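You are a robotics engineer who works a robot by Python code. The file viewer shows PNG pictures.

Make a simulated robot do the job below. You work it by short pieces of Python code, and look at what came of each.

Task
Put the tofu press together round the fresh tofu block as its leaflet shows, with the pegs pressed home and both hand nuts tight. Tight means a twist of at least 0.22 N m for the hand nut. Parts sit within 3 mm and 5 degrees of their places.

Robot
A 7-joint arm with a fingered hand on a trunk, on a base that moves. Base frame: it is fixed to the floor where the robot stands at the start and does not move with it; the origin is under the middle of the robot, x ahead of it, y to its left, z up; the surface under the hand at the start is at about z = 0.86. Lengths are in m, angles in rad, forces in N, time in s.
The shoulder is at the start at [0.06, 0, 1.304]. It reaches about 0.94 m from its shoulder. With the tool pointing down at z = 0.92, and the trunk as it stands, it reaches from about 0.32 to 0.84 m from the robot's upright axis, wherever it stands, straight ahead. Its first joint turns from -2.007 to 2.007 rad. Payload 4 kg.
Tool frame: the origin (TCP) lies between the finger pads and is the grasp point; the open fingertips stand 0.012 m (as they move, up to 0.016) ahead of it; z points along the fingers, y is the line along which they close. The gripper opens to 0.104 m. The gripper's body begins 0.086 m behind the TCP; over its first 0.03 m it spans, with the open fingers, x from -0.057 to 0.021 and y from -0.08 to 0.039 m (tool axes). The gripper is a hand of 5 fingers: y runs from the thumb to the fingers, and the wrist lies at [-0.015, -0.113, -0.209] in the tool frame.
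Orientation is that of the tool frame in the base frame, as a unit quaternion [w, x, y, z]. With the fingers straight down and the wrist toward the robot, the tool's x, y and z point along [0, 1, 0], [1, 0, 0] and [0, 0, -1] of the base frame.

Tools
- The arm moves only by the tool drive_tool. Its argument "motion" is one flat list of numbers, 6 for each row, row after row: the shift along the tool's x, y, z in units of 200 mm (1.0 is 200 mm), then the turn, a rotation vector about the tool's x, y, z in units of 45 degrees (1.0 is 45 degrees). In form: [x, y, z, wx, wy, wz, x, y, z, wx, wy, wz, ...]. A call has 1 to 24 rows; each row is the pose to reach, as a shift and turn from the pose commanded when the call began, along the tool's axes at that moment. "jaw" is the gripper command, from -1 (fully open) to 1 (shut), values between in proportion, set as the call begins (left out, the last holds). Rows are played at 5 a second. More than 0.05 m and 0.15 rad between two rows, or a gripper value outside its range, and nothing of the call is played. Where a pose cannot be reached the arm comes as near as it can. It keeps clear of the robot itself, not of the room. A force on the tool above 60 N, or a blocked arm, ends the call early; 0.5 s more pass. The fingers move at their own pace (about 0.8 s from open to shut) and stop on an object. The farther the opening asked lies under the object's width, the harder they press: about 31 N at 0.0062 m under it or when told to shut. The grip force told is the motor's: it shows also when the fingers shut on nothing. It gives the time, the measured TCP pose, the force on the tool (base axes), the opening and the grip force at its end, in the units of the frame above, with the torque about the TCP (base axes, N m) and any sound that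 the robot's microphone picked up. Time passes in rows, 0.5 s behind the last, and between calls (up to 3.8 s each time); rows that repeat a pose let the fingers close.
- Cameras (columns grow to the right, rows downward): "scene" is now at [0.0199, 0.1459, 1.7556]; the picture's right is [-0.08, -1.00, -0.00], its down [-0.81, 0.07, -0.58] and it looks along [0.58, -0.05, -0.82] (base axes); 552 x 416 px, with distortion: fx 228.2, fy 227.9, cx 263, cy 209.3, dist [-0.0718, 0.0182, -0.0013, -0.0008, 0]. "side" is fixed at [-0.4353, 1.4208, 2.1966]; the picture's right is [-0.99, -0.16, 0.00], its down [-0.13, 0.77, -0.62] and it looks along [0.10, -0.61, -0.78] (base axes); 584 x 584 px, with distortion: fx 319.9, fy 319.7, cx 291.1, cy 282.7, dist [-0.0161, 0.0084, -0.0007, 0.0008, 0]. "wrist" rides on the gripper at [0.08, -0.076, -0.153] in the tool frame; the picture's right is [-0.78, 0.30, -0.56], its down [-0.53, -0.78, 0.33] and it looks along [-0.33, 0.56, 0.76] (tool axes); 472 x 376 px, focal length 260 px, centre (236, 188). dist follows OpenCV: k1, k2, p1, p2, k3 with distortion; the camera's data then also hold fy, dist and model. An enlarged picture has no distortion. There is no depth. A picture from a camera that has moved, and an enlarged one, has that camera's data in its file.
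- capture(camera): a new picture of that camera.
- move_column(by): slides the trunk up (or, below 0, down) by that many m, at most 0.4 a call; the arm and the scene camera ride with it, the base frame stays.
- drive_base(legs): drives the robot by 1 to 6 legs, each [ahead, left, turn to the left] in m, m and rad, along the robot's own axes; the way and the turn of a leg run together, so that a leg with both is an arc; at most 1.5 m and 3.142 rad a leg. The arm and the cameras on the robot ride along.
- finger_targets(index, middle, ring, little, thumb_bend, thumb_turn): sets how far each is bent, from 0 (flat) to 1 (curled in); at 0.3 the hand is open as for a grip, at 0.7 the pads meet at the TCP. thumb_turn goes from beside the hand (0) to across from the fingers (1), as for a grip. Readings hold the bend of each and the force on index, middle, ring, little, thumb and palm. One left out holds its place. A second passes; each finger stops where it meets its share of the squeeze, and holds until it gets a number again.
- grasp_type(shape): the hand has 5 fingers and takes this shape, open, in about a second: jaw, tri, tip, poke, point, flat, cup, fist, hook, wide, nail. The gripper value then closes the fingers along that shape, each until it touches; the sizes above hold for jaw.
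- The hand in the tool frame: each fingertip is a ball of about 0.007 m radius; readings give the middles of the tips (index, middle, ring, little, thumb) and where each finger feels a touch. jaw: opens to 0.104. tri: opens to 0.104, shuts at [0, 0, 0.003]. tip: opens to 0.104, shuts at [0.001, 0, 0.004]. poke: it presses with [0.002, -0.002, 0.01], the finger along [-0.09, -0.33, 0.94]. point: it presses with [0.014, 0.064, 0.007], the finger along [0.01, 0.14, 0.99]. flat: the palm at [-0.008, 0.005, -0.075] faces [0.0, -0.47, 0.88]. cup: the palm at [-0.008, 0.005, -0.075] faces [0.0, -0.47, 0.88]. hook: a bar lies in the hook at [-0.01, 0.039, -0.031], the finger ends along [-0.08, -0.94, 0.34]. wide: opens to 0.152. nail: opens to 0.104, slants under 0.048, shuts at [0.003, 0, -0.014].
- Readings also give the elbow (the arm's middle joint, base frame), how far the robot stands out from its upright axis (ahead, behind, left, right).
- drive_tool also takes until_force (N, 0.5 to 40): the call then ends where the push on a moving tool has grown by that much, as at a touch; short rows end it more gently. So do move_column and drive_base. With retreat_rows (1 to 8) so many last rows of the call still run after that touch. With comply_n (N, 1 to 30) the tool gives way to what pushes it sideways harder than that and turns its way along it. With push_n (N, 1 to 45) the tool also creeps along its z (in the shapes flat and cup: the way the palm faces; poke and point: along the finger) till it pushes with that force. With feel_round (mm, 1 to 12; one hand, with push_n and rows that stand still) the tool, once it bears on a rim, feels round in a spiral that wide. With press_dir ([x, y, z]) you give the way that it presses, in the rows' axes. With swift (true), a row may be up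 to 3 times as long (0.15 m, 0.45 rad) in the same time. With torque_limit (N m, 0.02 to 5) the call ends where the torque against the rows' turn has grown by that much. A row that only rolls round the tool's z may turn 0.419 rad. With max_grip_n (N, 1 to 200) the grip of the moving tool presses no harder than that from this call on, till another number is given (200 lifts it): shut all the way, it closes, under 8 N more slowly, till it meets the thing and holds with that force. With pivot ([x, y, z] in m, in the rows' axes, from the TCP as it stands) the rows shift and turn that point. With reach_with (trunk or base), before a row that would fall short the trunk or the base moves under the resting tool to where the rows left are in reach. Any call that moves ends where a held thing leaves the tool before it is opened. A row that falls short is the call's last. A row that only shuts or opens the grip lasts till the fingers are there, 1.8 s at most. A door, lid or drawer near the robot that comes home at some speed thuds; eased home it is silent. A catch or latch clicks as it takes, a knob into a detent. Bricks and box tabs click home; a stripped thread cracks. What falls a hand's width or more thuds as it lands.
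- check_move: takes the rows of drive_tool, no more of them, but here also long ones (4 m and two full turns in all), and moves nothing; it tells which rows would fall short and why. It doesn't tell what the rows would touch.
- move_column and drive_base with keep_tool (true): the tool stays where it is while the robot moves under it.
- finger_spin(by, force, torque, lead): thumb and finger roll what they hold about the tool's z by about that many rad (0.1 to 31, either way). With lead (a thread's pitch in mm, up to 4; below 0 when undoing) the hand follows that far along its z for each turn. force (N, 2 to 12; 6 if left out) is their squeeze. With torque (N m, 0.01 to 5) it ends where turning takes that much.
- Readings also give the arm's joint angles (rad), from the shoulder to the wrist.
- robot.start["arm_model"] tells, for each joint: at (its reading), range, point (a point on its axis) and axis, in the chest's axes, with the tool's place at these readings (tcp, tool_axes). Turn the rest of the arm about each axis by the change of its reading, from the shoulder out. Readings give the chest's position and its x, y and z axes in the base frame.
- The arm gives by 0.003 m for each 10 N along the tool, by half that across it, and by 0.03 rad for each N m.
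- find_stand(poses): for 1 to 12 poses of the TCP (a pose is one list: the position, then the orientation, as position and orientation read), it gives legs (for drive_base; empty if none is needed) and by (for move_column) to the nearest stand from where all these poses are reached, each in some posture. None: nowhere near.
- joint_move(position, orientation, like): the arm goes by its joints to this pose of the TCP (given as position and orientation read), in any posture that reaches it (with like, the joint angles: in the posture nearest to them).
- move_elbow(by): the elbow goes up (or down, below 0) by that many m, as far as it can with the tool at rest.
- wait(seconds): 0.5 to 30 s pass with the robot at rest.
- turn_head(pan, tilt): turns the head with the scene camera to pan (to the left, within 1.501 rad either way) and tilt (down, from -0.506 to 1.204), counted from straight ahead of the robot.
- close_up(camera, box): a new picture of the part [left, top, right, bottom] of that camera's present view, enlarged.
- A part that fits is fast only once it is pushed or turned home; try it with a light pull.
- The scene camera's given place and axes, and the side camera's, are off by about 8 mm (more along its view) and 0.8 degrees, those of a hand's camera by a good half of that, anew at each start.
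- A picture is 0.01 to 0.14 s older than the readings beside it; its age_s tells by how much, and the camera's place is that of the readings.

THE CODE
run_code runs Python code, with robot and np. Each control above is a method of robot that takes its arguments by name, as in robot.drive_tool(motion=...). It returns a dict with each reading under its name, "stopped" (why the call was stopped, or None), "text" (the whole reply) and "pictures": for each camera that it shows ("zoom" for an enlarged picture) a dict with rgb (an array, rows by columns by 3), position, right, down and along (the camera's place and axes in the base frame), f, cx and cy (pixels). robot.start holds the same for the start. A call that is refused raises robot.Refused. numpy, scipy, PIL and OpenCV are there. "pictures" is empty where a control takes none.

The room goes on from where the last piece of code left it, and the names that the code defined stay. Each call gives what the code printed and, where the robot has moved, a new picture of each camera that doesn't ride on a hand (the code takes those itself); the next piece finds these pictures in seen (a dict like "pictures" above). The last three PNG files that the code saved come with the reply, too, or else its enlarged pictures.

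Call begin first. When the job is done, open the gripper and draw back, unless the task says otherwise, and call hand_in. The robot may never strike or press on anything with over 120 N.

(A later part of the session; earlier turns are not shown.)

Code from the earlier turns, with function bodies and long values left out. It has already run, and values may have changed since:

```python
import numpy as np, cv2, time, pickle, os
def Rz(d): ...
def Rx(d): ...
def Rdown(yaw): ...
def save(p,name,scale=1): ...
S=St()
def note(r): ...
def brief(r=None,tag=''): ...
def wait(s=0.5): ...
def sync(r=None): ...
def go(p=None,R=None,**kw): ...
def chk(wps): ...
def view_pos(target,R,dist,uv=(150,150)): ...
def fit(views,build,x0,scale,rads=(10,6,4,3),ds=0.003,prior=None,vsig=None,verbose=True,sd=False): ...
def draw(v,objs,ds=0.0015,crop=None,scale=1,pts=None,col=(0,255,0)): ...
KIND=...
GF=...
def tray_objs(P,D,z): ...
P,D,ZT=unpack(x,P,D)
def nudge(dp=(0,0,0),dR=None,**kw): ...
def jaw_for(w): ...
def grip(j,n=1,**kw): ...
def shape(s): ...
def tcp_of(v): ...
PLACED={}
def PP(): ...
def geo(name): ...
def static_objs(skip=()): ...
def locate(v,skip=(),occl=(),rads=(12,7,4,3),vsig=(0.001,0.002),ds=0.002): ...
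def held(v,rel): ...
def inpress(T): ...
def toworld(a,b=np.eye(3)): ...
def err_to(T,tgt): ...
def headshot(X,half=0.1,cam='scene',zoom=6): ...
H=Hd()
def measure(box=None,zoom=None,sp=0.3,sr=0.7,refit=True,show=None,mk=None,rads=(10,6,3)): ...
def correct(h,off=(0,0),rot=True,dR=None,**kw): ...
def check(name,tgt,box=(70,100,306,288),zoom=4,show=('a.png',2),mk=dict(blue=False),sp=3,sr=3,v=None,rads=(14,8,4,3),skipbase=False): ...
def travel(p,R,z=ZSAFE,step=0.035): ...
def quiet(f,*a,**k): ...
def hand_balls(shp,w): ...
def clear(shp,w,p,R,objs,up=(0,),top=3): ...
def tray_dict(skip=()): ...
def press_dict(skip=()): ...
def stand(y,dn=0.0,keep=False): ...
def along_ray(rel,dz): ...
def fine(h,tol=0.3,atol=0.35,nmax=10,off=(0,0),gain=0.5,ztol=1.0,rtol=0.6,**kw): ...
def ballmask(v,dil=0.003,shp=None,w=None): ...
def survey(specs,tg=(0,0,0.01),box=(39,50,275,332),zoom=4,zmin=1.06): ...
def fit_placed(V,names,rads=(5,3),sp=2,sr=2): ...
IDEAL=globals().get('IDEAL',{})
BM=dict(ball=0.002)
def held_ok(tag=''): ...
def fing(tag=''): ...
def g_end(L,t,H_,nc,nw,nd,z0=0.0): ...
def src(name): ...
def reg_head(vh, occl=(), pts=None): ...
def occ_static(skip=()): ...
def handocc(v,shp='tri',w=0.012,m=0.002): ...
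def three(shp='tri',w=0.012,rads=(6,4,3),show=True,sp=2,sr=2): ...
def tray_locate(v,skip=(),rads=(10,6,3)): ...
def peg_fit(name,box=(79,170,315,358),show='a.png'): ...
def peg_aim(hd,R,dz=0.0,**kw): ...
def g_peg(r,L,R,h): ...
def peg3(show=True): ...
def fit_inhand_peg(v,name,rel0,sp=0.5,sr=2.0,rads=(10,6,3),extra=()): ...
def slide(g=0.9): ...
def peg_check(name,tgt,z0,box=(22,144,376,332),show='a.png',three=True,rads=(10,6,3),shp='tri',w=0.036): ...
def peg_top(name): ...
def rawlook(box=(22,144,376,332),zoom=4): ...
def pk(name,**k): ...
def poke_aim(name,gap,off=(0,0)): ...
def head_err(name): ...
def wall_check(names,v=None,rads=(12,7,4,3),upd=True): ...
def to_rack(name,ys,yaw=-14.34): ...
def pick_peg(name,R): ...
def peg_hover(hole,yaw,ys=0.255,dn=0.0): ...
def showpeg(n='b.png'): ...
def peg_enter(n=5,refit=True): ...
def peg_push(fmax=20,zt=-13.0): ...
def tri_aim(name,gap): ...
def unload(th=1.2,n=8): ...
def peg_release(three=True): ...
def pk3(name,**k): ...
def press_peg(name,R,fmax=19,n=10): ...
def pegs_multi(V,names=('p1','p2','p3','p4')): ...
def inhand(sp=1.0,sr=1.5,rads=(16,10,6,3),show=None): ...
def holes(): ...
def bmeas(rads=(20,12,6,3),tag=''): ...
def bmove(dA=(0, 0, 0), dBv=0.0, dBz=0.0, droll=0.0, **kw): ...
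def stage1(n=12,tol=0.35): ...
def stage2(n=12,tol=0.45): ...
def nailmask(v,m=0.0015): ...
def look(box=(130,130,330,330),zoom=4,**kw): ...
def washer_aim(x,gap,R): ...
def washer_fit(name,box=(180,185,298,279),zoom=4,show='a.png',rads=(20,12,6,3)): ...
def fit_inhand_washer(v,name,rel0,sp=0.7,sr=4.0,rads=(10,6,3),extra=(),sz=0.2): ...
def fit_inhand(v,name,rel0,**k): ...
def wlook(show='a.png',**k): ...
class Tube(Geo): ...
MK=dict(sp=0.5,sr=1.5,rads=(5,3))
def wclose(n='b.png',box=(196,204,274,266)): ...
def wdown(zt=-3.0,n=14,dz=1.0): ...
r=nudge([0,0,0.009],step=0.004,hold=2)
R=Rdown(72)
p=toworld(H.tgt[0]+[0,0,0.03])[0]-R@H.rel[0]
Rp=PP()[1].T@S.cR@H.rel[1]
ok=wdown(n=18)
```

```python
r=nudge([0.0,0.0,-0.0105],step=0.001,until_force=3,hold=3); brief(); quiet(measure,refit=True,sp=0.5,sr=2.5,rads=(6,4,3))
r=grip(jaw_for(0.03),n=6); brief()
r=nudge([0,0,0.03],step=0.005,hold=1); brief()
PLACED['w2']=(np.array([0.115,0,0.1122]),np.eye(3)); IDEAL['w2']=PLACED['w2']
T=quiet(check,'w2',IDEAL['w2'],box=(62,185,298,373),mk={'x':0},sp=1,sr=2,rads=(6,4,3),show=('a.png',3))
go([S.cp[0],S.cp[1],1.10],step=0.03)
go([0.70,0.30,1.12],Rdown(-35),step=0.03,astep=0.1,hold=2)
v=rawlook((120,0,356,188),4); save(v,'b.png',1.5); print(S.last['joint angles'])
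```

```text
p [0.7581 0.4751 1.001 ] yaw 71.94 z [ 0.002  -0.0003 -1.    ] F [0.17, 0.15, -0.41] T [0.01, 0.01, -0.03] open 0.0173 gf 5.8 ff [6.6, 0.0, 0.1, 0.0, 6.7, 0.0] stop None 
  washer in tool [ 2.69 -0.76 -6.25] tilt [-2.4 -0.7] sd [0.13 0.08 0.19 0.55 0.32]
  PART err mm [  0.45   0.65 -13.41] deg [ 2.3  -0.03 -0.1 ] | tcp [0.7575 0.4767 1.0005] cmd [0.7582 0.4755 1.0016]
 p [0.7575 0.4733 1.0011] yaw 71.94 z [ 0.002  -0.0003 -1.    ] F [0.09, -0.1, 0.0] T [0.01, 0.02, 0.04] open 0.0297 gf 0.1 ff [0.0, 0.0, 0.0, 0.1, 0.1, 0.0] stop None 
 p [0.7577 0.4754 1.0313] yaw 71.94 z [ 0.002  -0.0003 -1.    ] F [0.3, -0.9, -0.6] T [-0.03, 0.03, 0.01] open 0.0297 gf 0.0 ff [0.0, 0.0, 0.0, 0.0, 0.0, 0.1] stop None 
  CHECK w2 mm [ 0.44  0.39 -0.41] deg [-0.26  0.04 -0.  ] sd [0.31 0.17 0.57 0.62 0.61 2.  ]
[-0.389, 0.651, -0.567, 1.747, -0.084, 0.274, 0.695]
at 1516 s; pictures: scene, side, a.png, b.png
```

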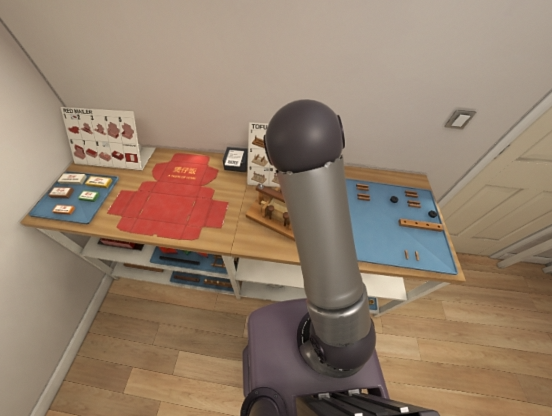

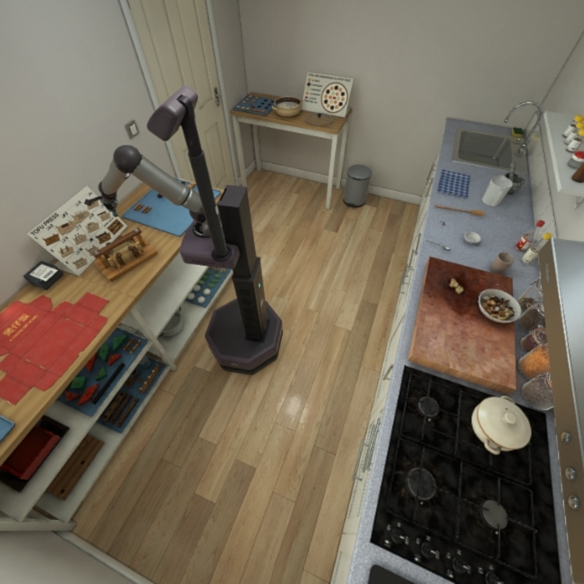

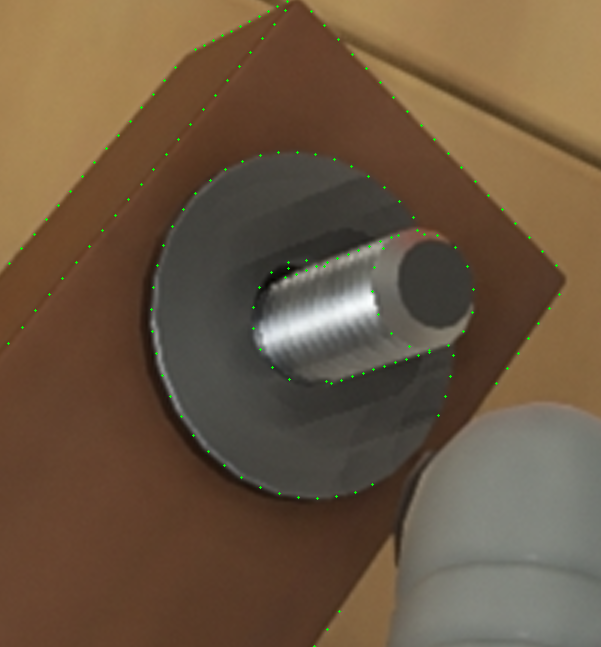

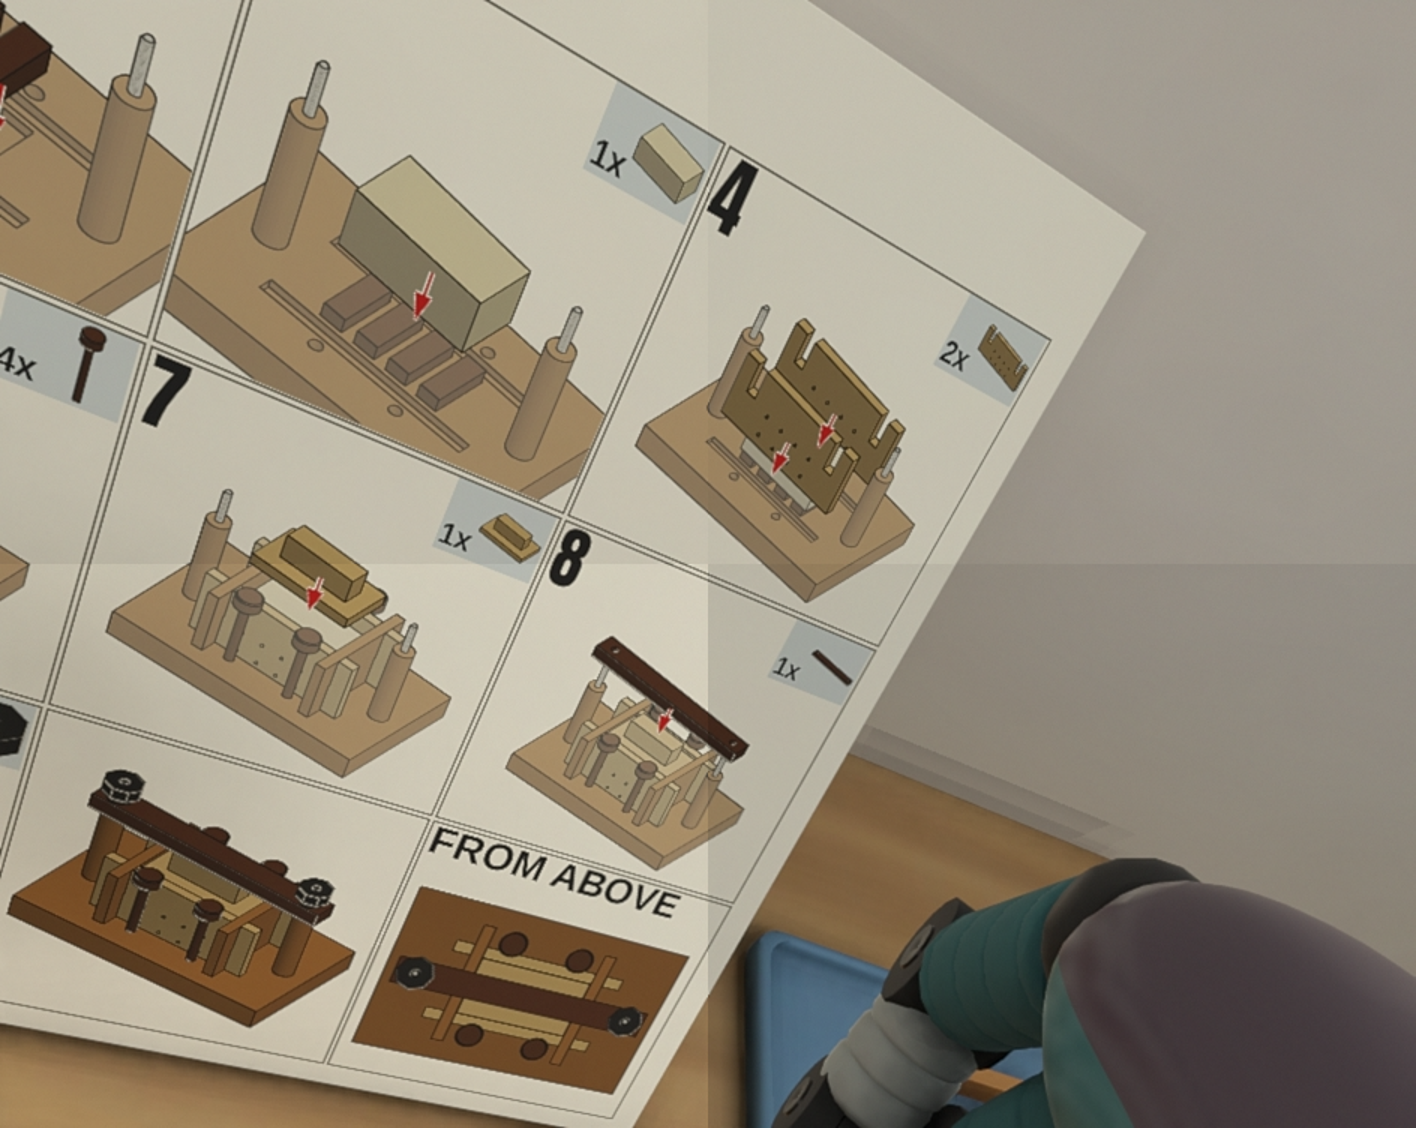

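```python
stand(0.05); shape('tip'); grip(jaw_for(0.06),n=3,max_grip_n=14)
R=Rdown(7.34); p=np.array([P['n1'][0],P['n1'][1],ZT+0.08]); travel(p,R,1.10); go(p,R,hold=1,step=0.02); print(S.last['joint angles']); fing()
v1=look((140,190,376,378-2),4,**BM)
Rl=Rdown(-10)@Rx(35); X=np.array([P['n1'][0],P['n1'][1],ZT+0.01]); pl=view_pos(X,Rl,0.2,(130,170)); print(pl,Rl[:,2],clear('tip',0.06,pl,Rl,tray_dict(),(0,),top=3))
B=hand_balls('tip',0.06); print('lowest',((B[:,:3]@Rl.T+pl)[:,2]-B[:,3]).min(), (pl+Rl@[0.08,-0.076,-0.153]))
Rl2=Rdown(-10)@Rx(-35); pl2=view_pos(X,Rl2,0.2,(130,170)); print(pl2,Rl2[:,2],'lowest',((B[:,:3]@Rl2.T+pl2)[:,2]-B[:,3]).min(),(pl2+Rl2@[0.08,-0.076,-0.153]))
save(draw(v1,tray_objs(P,D,ZT)),'a.png')
```

```text
base at [0.0103, 0.0483, 1.2765]
[0.67, 1.356, 0.532, 0.946, -0.176, 0.389, -0.663]
 t 1527.1 open 0.0601 gf 0.1 [0.0, 0.0, 0.1, 0.0, 0.1, 0.0] [ 0.2 36.7  4.6] [ -8.7  -4.2 -46.3] [ -0.7 -38.3   3. ]
[ 0.7225 -0.2651  0.9058] [-0.5649  0.0996 -0.8192] [(66.2, 'n1', 'index'), (78.3, 'n2', 'thumb'), (90.7, 'rack', 'thumb')]
lowest 0.8743147918683548 [ 0.7615 -0.1907  1.0747]
[ 0.6932 -0.2599  0.8887] [ 0.5649 -0.0996 -0.8192] lowest 0.8540906599060687 [ 0.5594 -0.1551  0.9705]
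at 1527 s; pictures: scene, side, a.png
```

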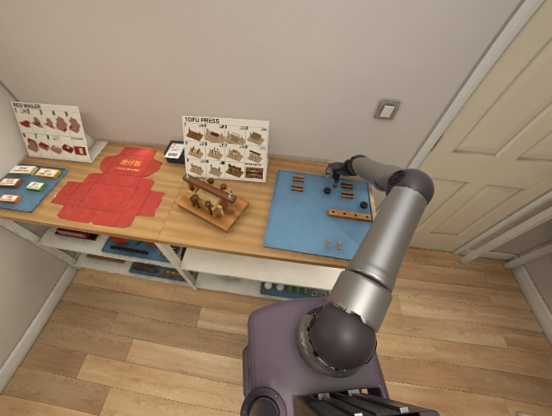

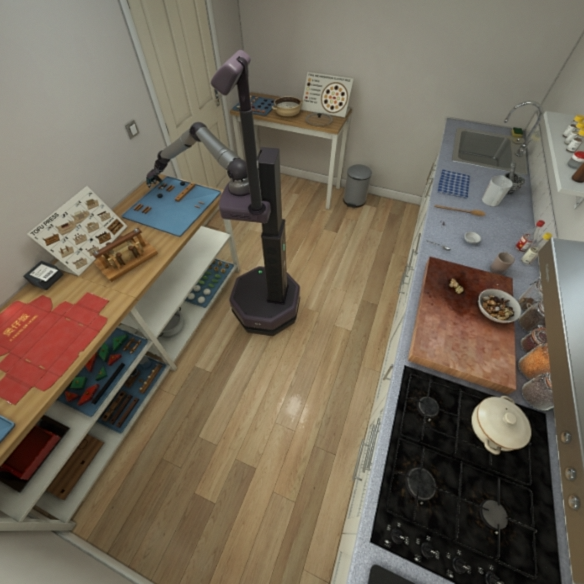

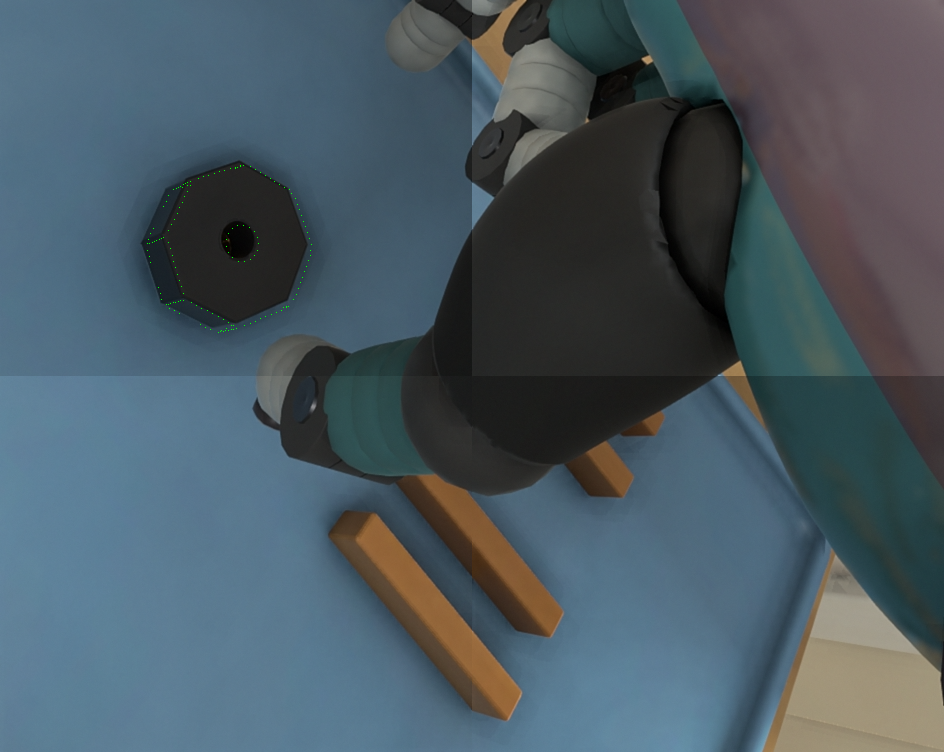

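```python
def nut_fit(name,box=(160,185,278,279),show='a.png',rads=(16,10,6,3),sz=1.0):
    v=look(box,4,**BM); g=geo(name); x0=np.array([P[name][0],P[name][1],0.865,P[name][2]])
    x,_=fit([v],lambda x:[(g,(x[:3].copy(),Rz(x[3])))],x0,[0.001]*3+[1],rads=rads,ds=0.0007,prior=[20,20,sz,10]); t,Rt=tcp_of(v); H.v=v; H.x=x
    H.wt=Rt.T@(x[:3]-t); print('  nut',x.round(4),'in tool',(H.wt*1000).round(2),'sd',(fit.sd*[1000,1000,1000,1]).round(2))
    if show: save(draw(v,[(g,(x[:3],Rz(x[3])))],scale=2),show)
    return x
NT=np.array([0.0005,-0.001,0.017])
def nut_aim(x,gap,g=1.0):
    R=Rdown(x[3]); t,Rt=tcp_of(H.v); return nudge((x[:3]+[0,0,gap]-R@NT-t)*g,R@Rt.T,step=0.005,hold=1)
x=nut_fit('n1',box=(140,200,258,294)); VN=[H.v]; nut_aim(x,0.025); x=nut_fit('n1',box=(160,195,278,289)); VN.append(H.v)
nut_aim(x,0.0); x=nut_fit('n1',box=(170,190,288,284)); VN.append(H.v)
for i in range(4):
    if np.abs(H.wt-NT).max()<0.0008: break
    nut_aim(x,0.0,0.6); x=nut_fit('n1',box=(170,190,288,284))
brief(); fing()
```

```text
fit: n 342 median px 0.45 in 1px 0.78
  nut [ 0.7353 -0.1791  0.8648  8.716 ] in tool [-0.47 -0.48 78.73] sd [0.09 0.07 0.23 0.23]
  fit: n 340 median px 0.50 in 1px 0.71
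  nut [ 0.7354 -0.1808  0.8658  9.1176] in tool [-0.43 -1.46 42.24] sd [0.09 0.07 0.19 0.22]
  fit: n 290 median px 0.53 in 1px 0.62
  nut [ 0.736  -0.1802  0.8651  9.1637] in tool [-0.36 -1.15 18.46] sd [0.11 0.07 0.2  0.24]
  fit: n 292 median px 0.58 in 1px 0.63
  nut [ 0.7355 -0.1801  0.8657  9.3121] in tool [ 0.75 -1.65 17.41] sd [0.11 0.07 0.2  0.24]
 p [ 0.7366 -0.183   0.8824] yaw 9.24 z [ 0.0028  0.0002 -1.    ] F [0.3, -0.7, -1.7] T [0.0, 0.01, -0.01] open 0.0601 gf 0.1 ff [0.0, 0.0, 0.0, 0.0, 0.0, 0.1] stop None 
 t 1531.4 open 0.0601 gf 0.1 [0.0, 0.0, 0.0, 0.0, 0.0, 0.1] [ 0.2 36.7  4.6] [ -8.7  -4.2 -46.3] [ -0.7 -38.3   3. ]
at 1531 s; pictures: scene, side, a.png
```

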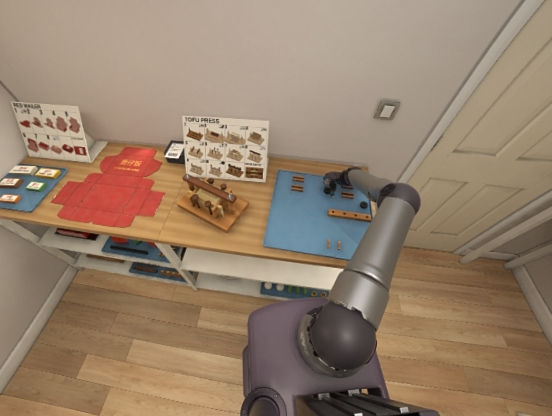

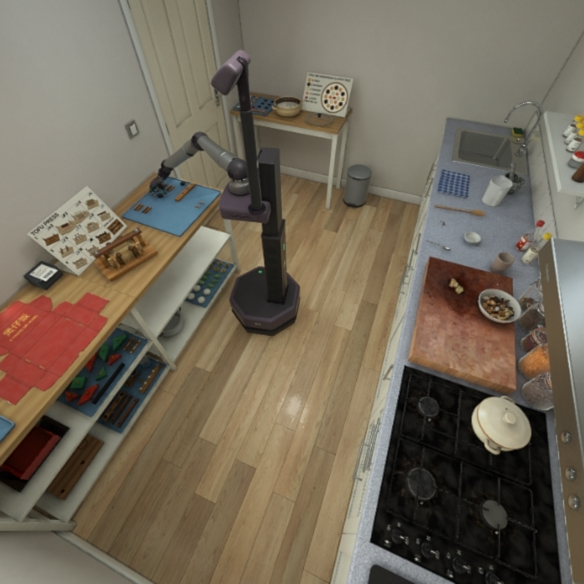

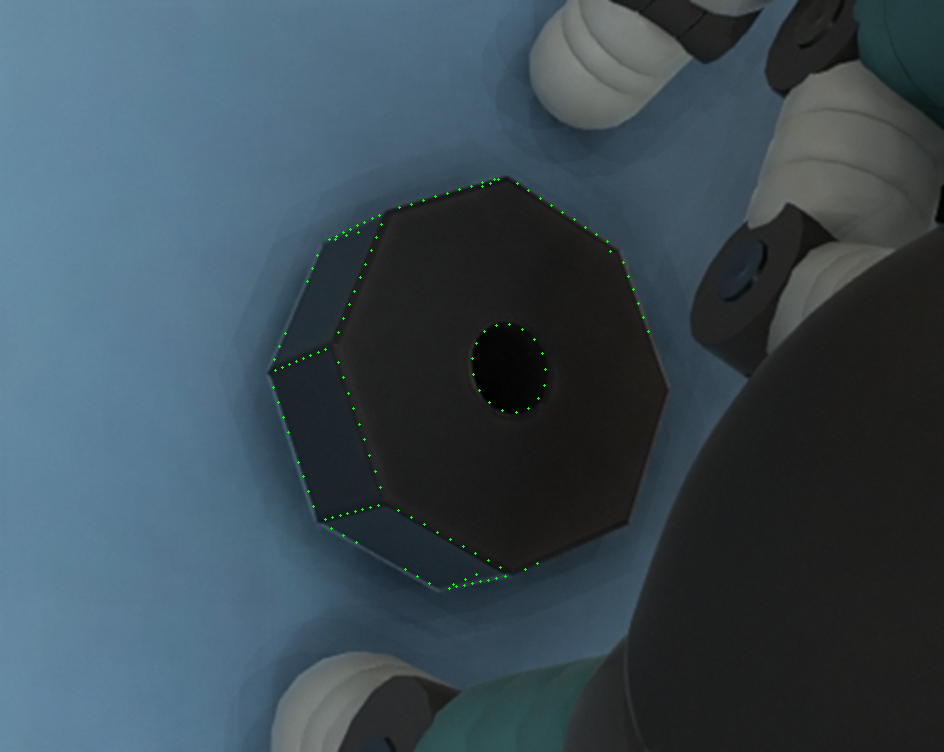

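```python
import inspect
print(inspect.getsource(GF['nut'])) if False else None
print(D['nut'], KIND['n1'])
r=grip(1,n=8); print(r['text'])
x=nut_fit('n1',(170,190,288,284),rads=(8,5,3))
```

```text
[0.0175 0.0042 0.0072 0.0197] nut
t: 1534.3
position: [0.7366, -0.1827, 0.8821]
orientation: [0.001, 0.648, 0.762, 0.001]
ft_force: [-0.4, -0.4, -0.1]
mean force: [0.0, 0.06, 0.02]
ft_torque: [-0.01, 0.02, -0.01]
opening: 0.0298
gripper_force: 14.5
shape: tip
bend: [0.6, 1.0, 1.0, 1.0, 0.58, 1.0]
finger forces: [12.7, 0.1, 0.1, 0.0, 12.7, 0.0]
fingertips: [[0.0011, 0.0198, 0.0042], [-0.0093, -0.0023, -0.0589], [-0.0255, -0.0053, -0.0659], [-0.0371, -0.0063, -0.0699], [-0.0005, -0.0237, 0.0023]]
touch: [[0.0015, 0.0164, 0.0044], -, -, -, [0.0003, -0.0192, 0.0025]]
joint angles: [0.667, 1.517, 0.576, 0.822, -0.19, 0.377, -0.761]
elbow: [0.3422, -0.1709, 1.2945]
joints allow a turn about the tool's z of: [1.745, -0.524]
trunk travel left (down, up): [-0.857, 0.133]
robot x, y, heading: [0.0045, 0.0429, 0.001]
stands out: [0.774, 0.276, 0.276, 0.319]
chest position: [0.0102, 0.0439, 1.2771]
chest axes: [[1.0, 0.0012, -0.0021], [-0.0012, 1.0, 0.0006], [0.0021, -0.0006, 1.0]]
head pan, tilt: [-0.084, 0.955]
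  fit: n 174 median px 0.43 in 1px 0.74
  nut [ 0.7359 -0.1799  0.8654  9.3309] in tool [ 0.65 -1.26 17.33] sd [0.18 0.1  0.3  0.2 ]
at 1534 s; pictures: scene, side, a.png
```

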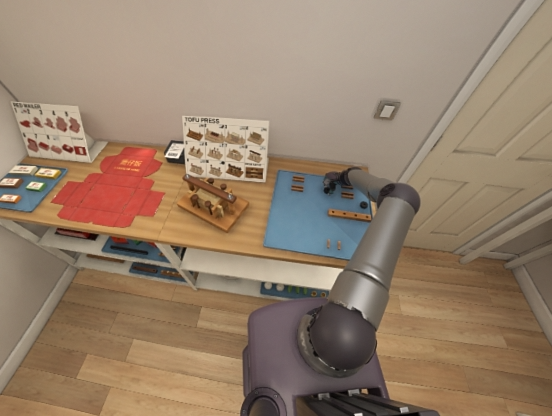

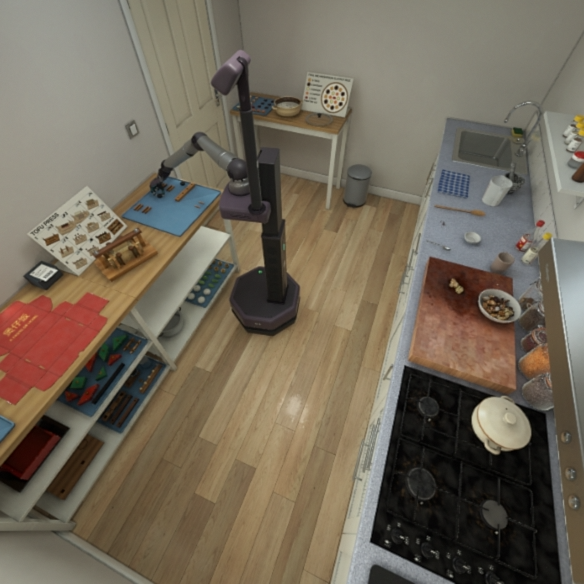

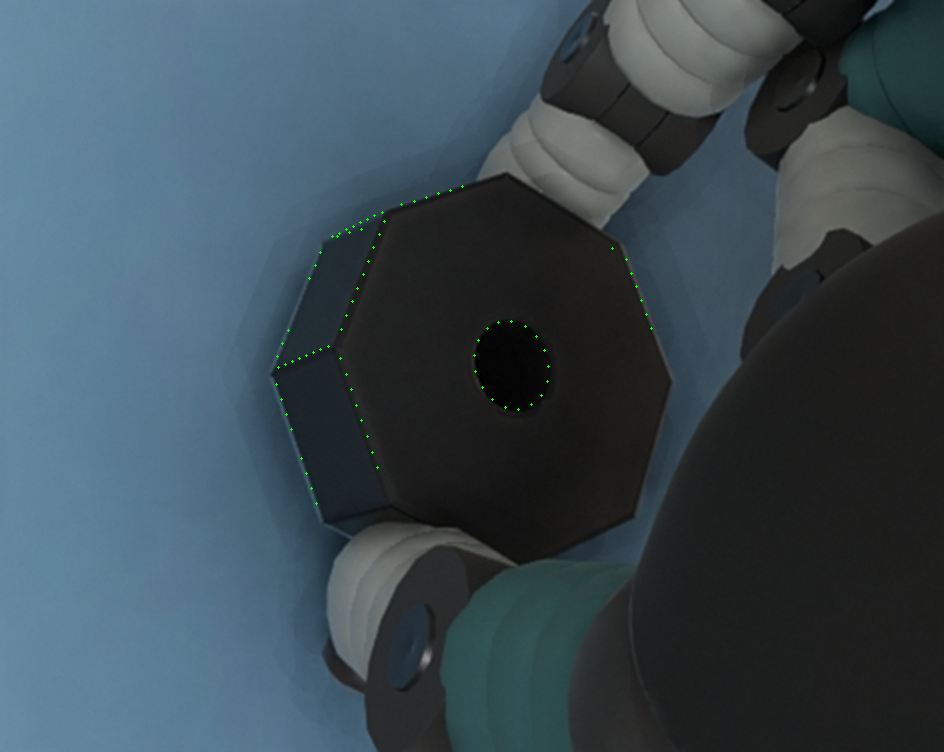

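```python
t,Rt=tcp_of(H.v); H.name='n1'; H.rel=(H.wt,Rt.T@Rz(H.x[3])); H.mk=BM
NB=(170,190,288,284)
def nut_hand(sp=0.5,sr=3,show='a.png',rads=(8,5,3),box=None):
    v=look(box or NB,4,**BM); H.rel=fit_inhand(v,H.name,H.rel,sp=sp,sr=sr,rads=rads); H.v=v; T=held(v,H.rel)
    print('  in tool',(H.rel[0]*1000).round(2),'axis in tool (deg)',np.degrees(H.rel[1][:2,2]).round(2))
    if show: save(draw(v,[(geo(H.name),T)],scale=2),show)
r=nudge([0,0,0.004],step=0.002,hold=2); brief(); nut_hand(show=None)
r=nudge([0,0,0.03],step=0.008,hold=2); brief(); nut_hand()
```

```text
p [ 0.7359 -0.1827  0.8868] yaw 9.24 z [ 0.0026  0.003  -1.    ] F [-0.22, -0.43, -0.04] T [-0.03, -0.02, 0.02] open 0.0299 gf 14.2 ff [13.1, 0.0, 0.1, 0.0, 13.1, 0.0] stop None 
  fit: n 120 median px 0.40 in 1px 0.68
  in hand change mm [ 0.05 -0.09 -0.01] deg [-0.08 -0.15  0.77] sd [0.29 0.2  0.34 0.6  0.56 0.57]
  in tool [ 0.56 -1.22 17.33] axis in tool (deg) [0.07 0.05]
 p [ 0.738  -0.1839  0.9159] yaw 9.24 z [ 0.0028  0.0002 -1.    ] F [0.06, -0.38, -0.14] T [-0.01, 0.01, -0.03] open 0.0303 gf 14.1 ff [12.9, 0.1, 0.0, 0.0, 12.9, 0.1] stop None 
  fit: n 124 median px 0.27 in 1px 0.73
  in hand change mm [0.21 0.3  0.07] deg [-0.42 -0.45 -2.52] sd [0.31 0.18 0.34 0.52 0.63 0.56]
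  in tool [ 0.82 -0.97 17.27] axis in tool (deg) [ 0.58 -0.3 ]
at 1537 s; pictures: scene, side, a.png
```

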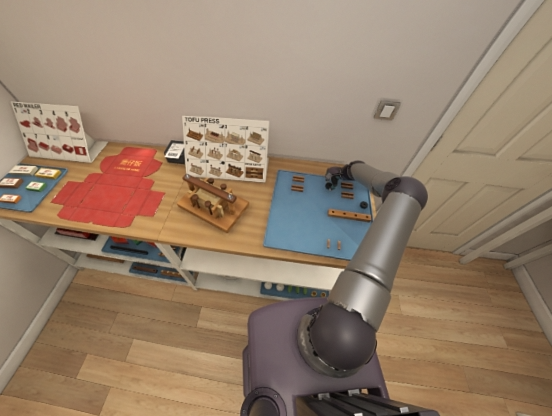

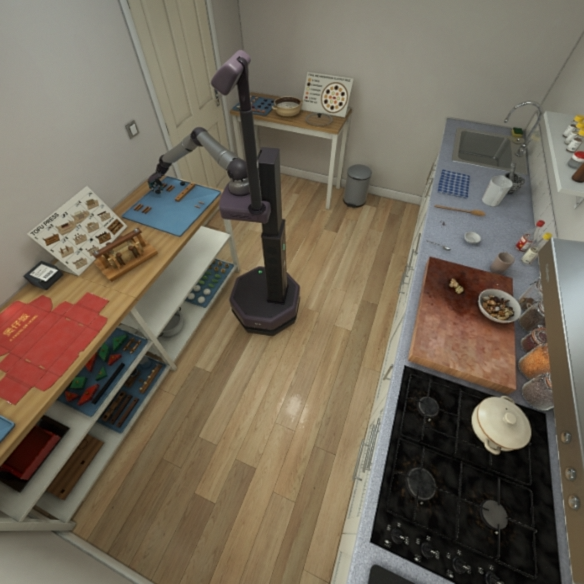

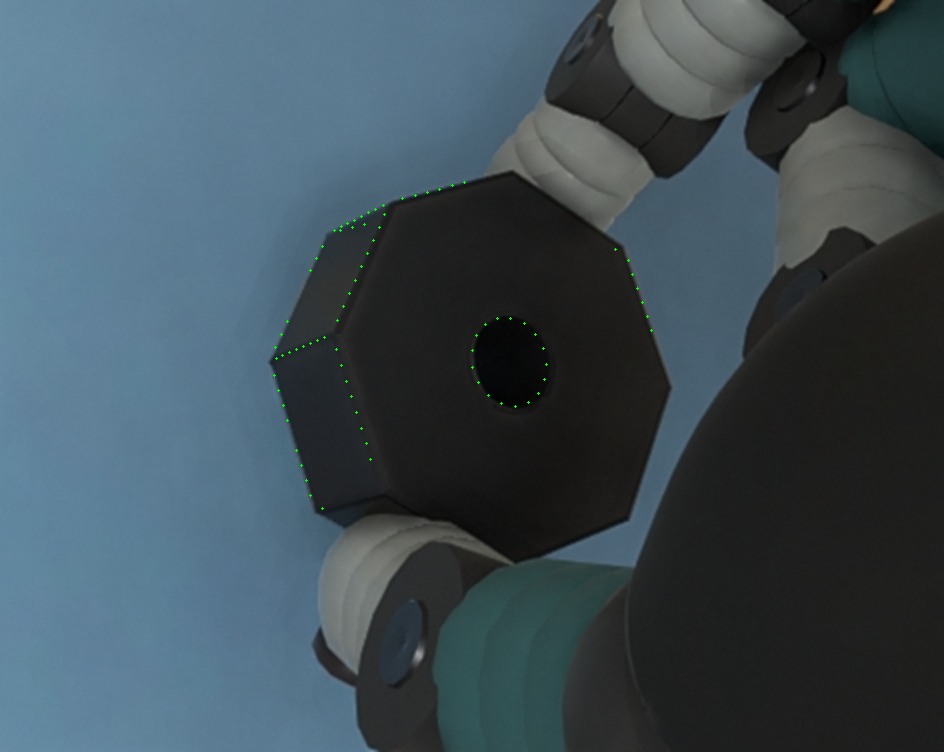

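```python
P.pop('n1',None)
r=travel([0.60,-0.10,1.09],Rdown(15)); brief(); nut_hand(show=None)
stand(0.20); brief()
H.tgt=(np.array([-0.115,0,0.1142]),np.eye(3))
pw=toworld(H.tgt[0])[0]; print(pw)
print(chk([([pw[0],pw[1],1.09],Rdown(25)),([pw[0],pw[1],1.02],Rdown(25)),([pw[0],pw[1],1.02],Rdown(-45))]))
```

```text
p [ 0.5997 -0.0981  1.0882] yaw 14.79 z [-0.0009 -0.0044 -1.    ] F [0.1, 0.2, -0.4] T [0.0, 0.0, -0.01] open 0.03 gf 14.0 ff [12.9, 0.1, 0.0, 0.0, 12.9, 0.0] stop None 
  fit: n 121 median px 0.38 in 1px 0.68
  in hand change mm [ 0.15 -0.6   0.32] deg [ 0.06 -0.2   2.31] sd [0.31 0.19 0.35 0.56 0.62 0.55]
  in tool [ 0.2  -0.98 16.95] axis in tool (deg) [ 0.56 -0.54]
  base at [0.0477, 0.2046, 1.2761]
 p [0.637  0.0624 1.0897] yaw 14.79 z [-0.0021 -0.006  -1.    ] F [-0.1, 0.9, -0.7] T [-0.02, 0.01, -0.02] open 0.03 gf 14.0 ff [12.7, 0.0, 0.0, 0.0, 12.7, 0.1] stop None 
[0.6258 0.2858 1.0051]
every row is in reach
fingertips at the last pose, as now bent (base frame): [[0.642, 0.271, 1.015], [0.619, 0.28, 1.078], [0.607, 0.27, 1.084], [0.597, 0.263, 1.089], [0.611, 0.302, 1.016]]
at 1542 s; pictures: scene, side, 3765_zoom.png
```

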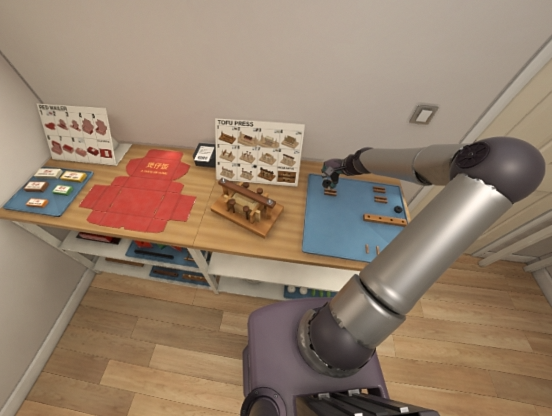

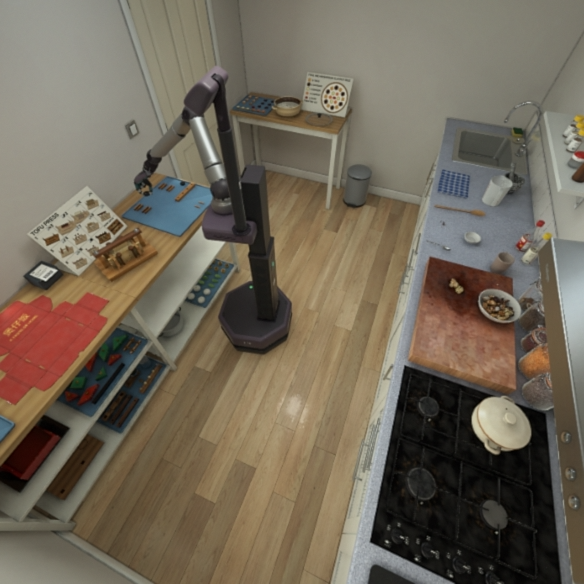

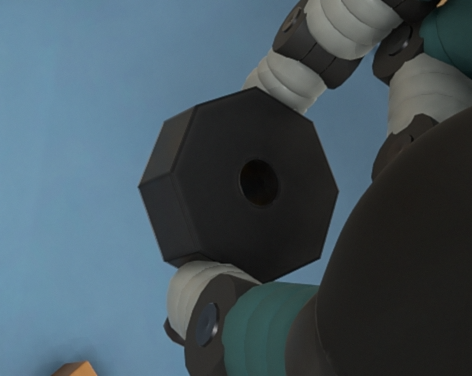

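```python
def tipmask(v):
    # polygons in the 4x picture of NB, converted through normalised camera coordinates
    f0=260*4; cx0=(236-170)*4; cy0=(188-190)*4
    polys=[[(150,268),(175,255),(205,252),(240,262),(266,277),(320,277),(320,420),(150,420)],
           [(312,290),(324,245),(345,200),(380,155),(472,95),(700,60),(700,700),(312,700)]]
    m=np.zeros(v['rgb'].shape[:2],np.uint8)
    for p in polys:
        p=np.array(p,float); q=np.c_[(p[:,0]-cx0)/f0*v['f']+v['cx'],(p[:,1]-cy0)/f0*v['f']+v['cy']]
        cv2.fillPoly(m,[q.round().astype(np.int32)],1)
    return m>0
def nut_hand(sp=0.5,sr=3,show='a.png',rads=(8,5,3),box=None):
    v=look(box or NB,4,**BM); v['mask']=tipmask(v); H.rel=fit_inhand(v,H.name,H.rel,sp=sp,sr=sr,rads=rads); H.v=v; T=held(v,H.rel)
    print('  in tool',(H.rel[0]*1000).round(2),'axis in tool (deg)',np.degrees(H.rel[1][:2,2]).round(2))
    if show: save(draw(v,[(geo(H.name),T)],scale=2),show)
r=travel([pw[0],pw[1],1.09],Rdown(20)); brief()
nut_hand(sp=1); print(H.v['f'],H.v['cx'],H.v['cy'])
print(S.last['text'])
H.box=(62,91,298,373); H.zoom=4
e=measure(refit=False,show=None); o=static_objs()+[(geo(H.name),H.T)]; save(draw(H.v,o),'b.png')
```

```text
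p [0.6278 0.2849 1.0893] yaw 20.04 z [ 0.  0. -1.] F [-0.9, -1.1, -0.1] T [0.01, 0.0, 0.02] open 0.03 gf 13.7 ff [12.8, 0.0, 0.0, 0.0, 12.8, 0.0] stop None 
  fit: n 178 median px 0.18 in 1px 0.71
  in hand change mm [-0.53 -0.07  0.79] deg [-0.03  0.95  0.71] sd [0.28 0.16 0.29 0.45 0.54 0.33]
  in tool [ 0.31 -1.5  16.16] axis in tool (deg) [0.26 0.36]
1041.0 263.5 -8.5
t: 1544.9
position: [0.6278, 0.2849, 1.0893]
orientation: [0.0, 0.573, 0.819, 0.0]
ft_force: [-0.9, -1.1, -0.1]
ft_torque: [0.01, 0.0, 0.02]
opening: 0.03
gripper_force: 13.7
shape: tip
bend: [0.6, 1.0, 1.0, 1.0, 0.58, 1.0]
finger forces: [12.8, 0.0, 0.0, 0.0, 12.8, 0.0]
fingertips: [[0.0011, 0.0198, 0.0042], [-0.0093, -0.0023, -0.0589], [-0.026, -0.0044, -0.0659], [-0.0371, -0.0063, -0.0699], [-0.001, -0.0241, 0.0025]]
touch: [[0.0015, 0.0166, 0.0046], -, -, -, [-0.0009, -0.0194, 0.0025]]
joint angles: [0.23, 0.621, 0.363, 1.855, -0.021, 0.077, -0.323]
elbow: [0.3018, 0.1615, 1.5624]
joints allow a turn about the tool's z of: [3.491, -3.142]
trunk travel left (down, up): [-0.857, 0.133]
robot x, y, heading: [0.0498, 0.206, 0.0]
stands out: [0.63, 0.276, 0.276, 0.276]
chest position: [0.047, 0.2059, 1.2754]
chest axes: [[1.0, 0.0012, -0.0016], [-0.0012, 1.0, -0.0006], [0.0016, 0.0006, 1.0]]
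head pan, tilt: [-0.084, 0.955]
  fit: n 2386 median px 0.27 in 1px 0.84
  view corr [[-1.09  1.44  0.62 -3.21 -0.49 -1.94]]
  PART err mm [ 1.4   1.22 66.34] deg [ -0.27   0.4  -34.46] | tcp [0.6271 0.2879 1.0876] cmd [0.6258 0.2858 1.09  ]
at 1545 s; pictures: scene, side, a.png, b.png
```

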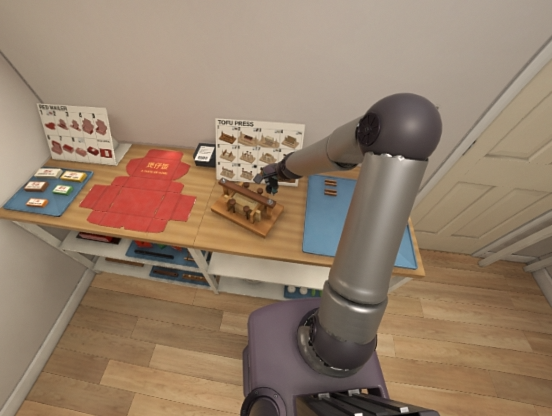

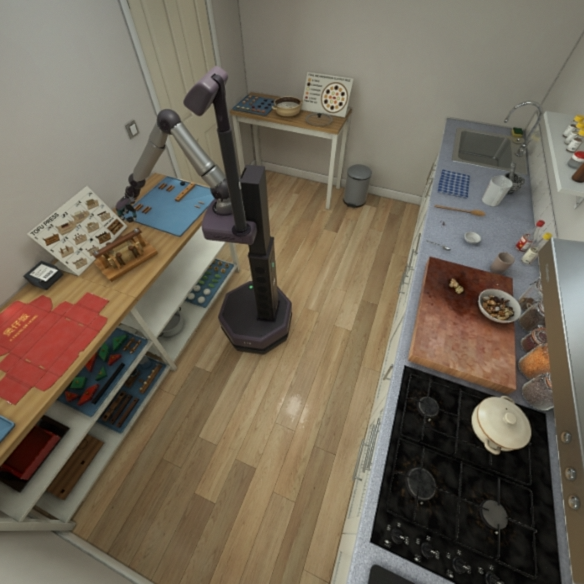

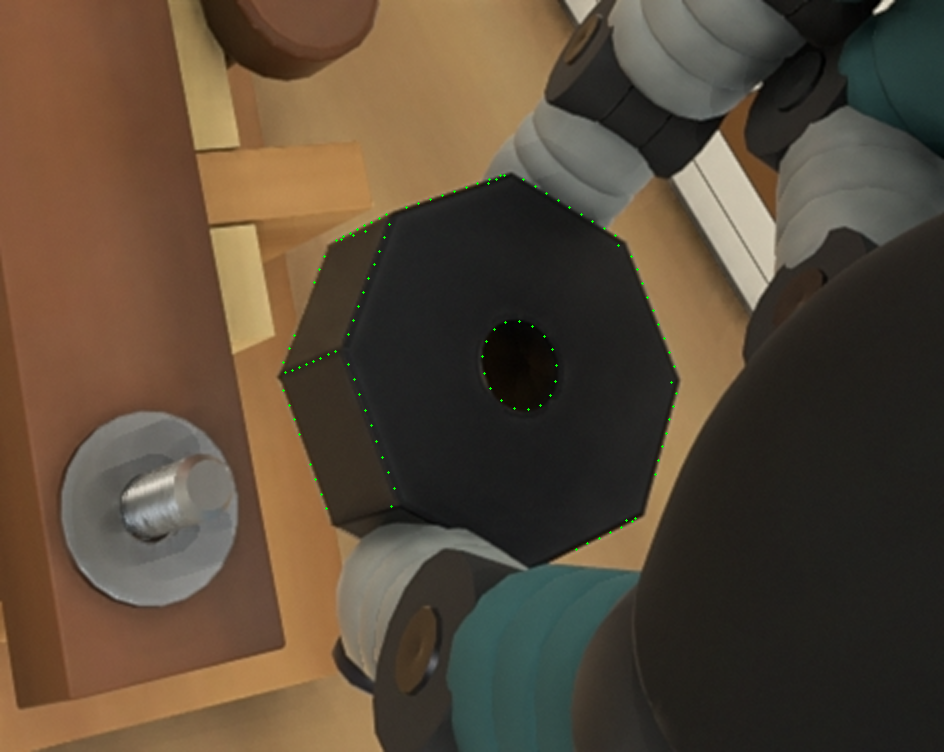

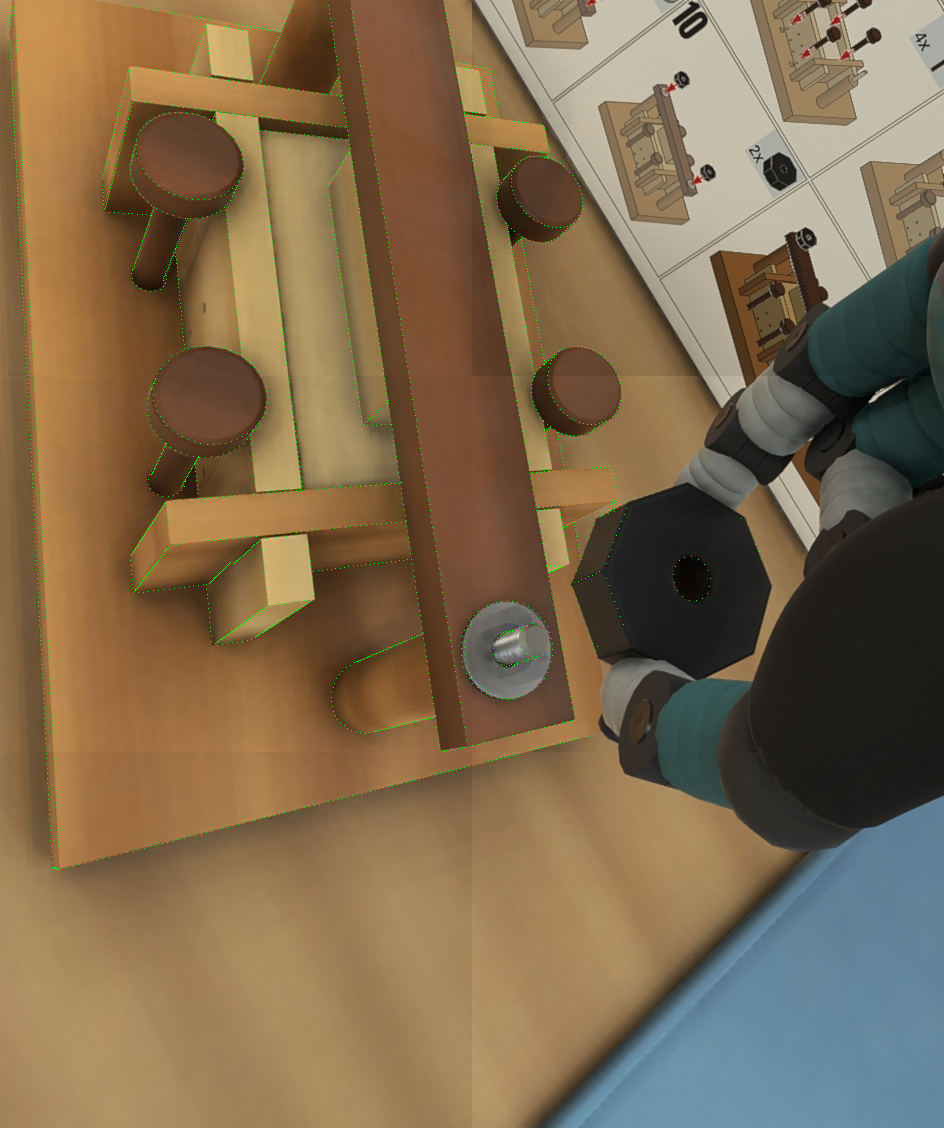

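```python
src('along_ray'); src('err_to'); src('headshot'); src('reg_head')
def nmeasure(show=None,sp=0.5,sr=1.5,refit=True,rads=(5,3)):
    v=look(H.box,4,**BM); g=geo(H.name); vl=locate(v,occl=[(g,held(v,H.rel))])
    if refit:
        v2=dict(vl); v2['mask']=tipmask(vl); H.rel=fit_inhand(v2,H.name,H.rel,sp=sp,sr=sr,rads=rads)
    H.T=held(vl,H.rel); H.v=vl; a,b=inpress(H.T); H.tgt=(H.tgt[0],Rz(np.degrees(np.arctan2(b[1,0],b[0,0])))); H.e=err_to(H.T,H.tgt)
    if show:
        o=static_objs()+[(g,H.T)]; save(draw(vl,o,crop=[len(o)-1],scale=2),show)
    return H.e
def nrep():
    tc=S.last.get('touch'); 
    try: m=((np.array(tc[0])+np.array(tc[4]))*500).round(2)
    except Exception: m=None
    print(' err',H.e[0].round(2),H.e[1].round(2),'in tool',(H.rel[0]*1000).round(2),np.degrees(H.rel[1][:2,2]).round(2),'touch mid',m,'F',S.last.get('mean force'),'ff',S.last['finger forces'][0],S.last['finger forces'][4])
quiet(nmeasure); nrep()
correct(0.028,rot=False,step=0.008); quiet(nmeasure); nrep()
correct(0.026,rot=False); quiet(nmeasure,show='a.png'); nrep()
```

```text
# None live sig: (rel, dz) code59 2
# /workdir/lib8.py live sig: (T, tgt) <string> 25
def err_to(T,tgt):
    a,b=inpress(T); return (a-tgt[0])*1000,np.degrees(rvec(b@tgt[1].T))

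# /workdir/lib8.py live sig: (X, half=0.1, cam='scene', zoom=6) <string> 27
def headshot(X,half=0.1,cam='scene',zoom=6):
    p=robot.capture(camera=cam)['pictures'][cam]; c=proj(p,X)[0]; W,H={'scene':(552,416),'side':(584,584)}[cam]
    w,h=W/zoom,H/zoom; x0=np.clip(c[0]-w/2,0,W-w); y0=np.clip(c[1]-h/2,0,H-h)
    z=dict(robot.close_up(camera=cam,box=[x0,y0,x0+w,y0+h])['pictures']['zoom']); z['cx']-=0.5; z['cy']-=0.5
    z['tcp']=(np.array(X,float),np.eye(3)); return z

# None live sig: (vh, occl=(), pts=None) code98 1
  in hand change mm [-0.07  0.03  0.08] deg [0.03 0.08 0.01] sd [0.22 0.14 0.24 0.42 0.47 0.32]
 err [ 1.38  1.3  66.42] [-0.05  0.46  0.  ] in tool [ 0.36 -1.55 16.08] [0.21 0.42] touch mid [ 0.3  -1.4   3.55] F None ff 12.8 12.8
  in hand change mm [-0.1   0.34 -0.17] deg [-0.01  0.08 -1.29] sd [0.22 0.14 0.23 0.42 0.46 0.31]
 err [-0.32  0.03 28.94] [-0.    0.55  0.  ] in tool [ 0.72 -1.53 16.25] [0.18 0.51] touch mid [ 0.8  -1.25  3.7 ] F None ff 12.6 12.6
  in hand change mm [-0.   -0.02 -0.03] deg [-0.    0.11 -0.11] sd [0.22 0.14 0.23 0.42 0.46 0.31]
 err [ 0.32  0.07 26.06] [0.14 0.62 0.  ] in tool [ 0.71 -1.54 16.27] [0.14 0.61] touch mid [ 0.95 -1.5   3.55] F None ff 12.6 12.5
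at 1547 s; pictures: scene, side, a.png
```

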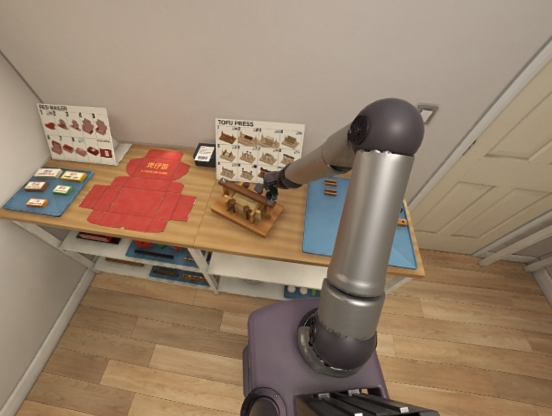

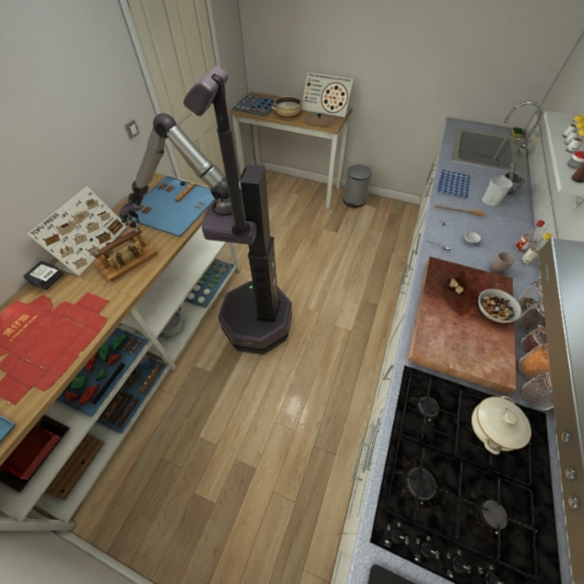

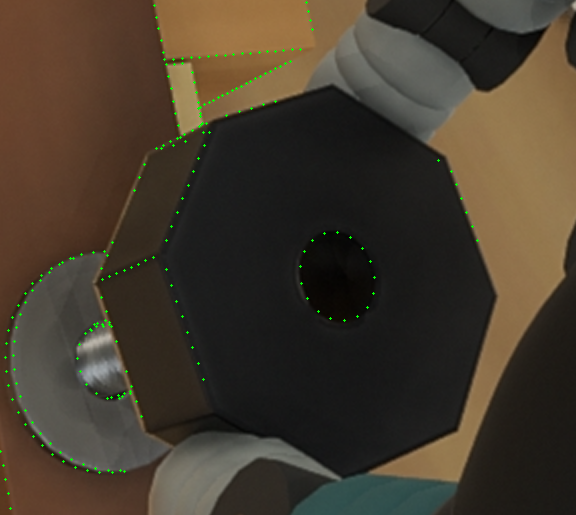

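```python
def ndown(zt,n=14,dz=1.0,fmax=2.0,tol=0.12):
    for i in range(n):
        e=H.e[0]
        if e[2]<zt+0.3: return True
        d=np.r_[-0.5*e[:2]*(np.abs(e[:2])>tol),-min(dz,e[2]-zt)]/1000
        r=nudge(PP()[1]@d,step=0.002,hold=3); quiet0(nmeasure); nrep()
        if r['mean force'][2]>fmax or np.abs(H.e[1][:2]).max()>4: return False
    return False
import io,contextlib
def quiet0(f,*a,**k):
    with contextlib.redirect_stdout(io.StringIO()): return f(*a,**k)
ndown(19,dz=2.5,n=4)
vh=headshot(H.T[0]); save(cv2.resize(vh['rgb'],None,fx=2,fy=2,interpolation=cv2.INTER_CUBIC),'b.png')
```

```text
err [ 0.25 -0.02 22.46] [0.21 0.49 0.  ] in tool [ 0.74 -1.53 16.27] [-0.02  0.58] touch mid [ 0.65 -1.15  3.15] F [0.12, 0.38, -0.3] ff 12.6 12.6
 err [ 0.   -0.06 20.58] [ 0.35  0.37 -0.  ] in tool [ 0.85 -1.56 16.17] [-0.21  0.57] touch mid [ 0.85 -1.    3.65] F [-0.31, 0.16, -0.38] ff 12.5 12.6
 err [-0.27 -0.24 18.78] [ 0.42  0.37 -0.  ] in tool [ 0.89 -1.59 16.13] [-0.26  0.64] touch mid [ 0.3 -0.9  3.6] F [-0.61, -0.3, -0.7] ff 12.6 12.6
at 1550 s; pictures: scene, side, b.png
```

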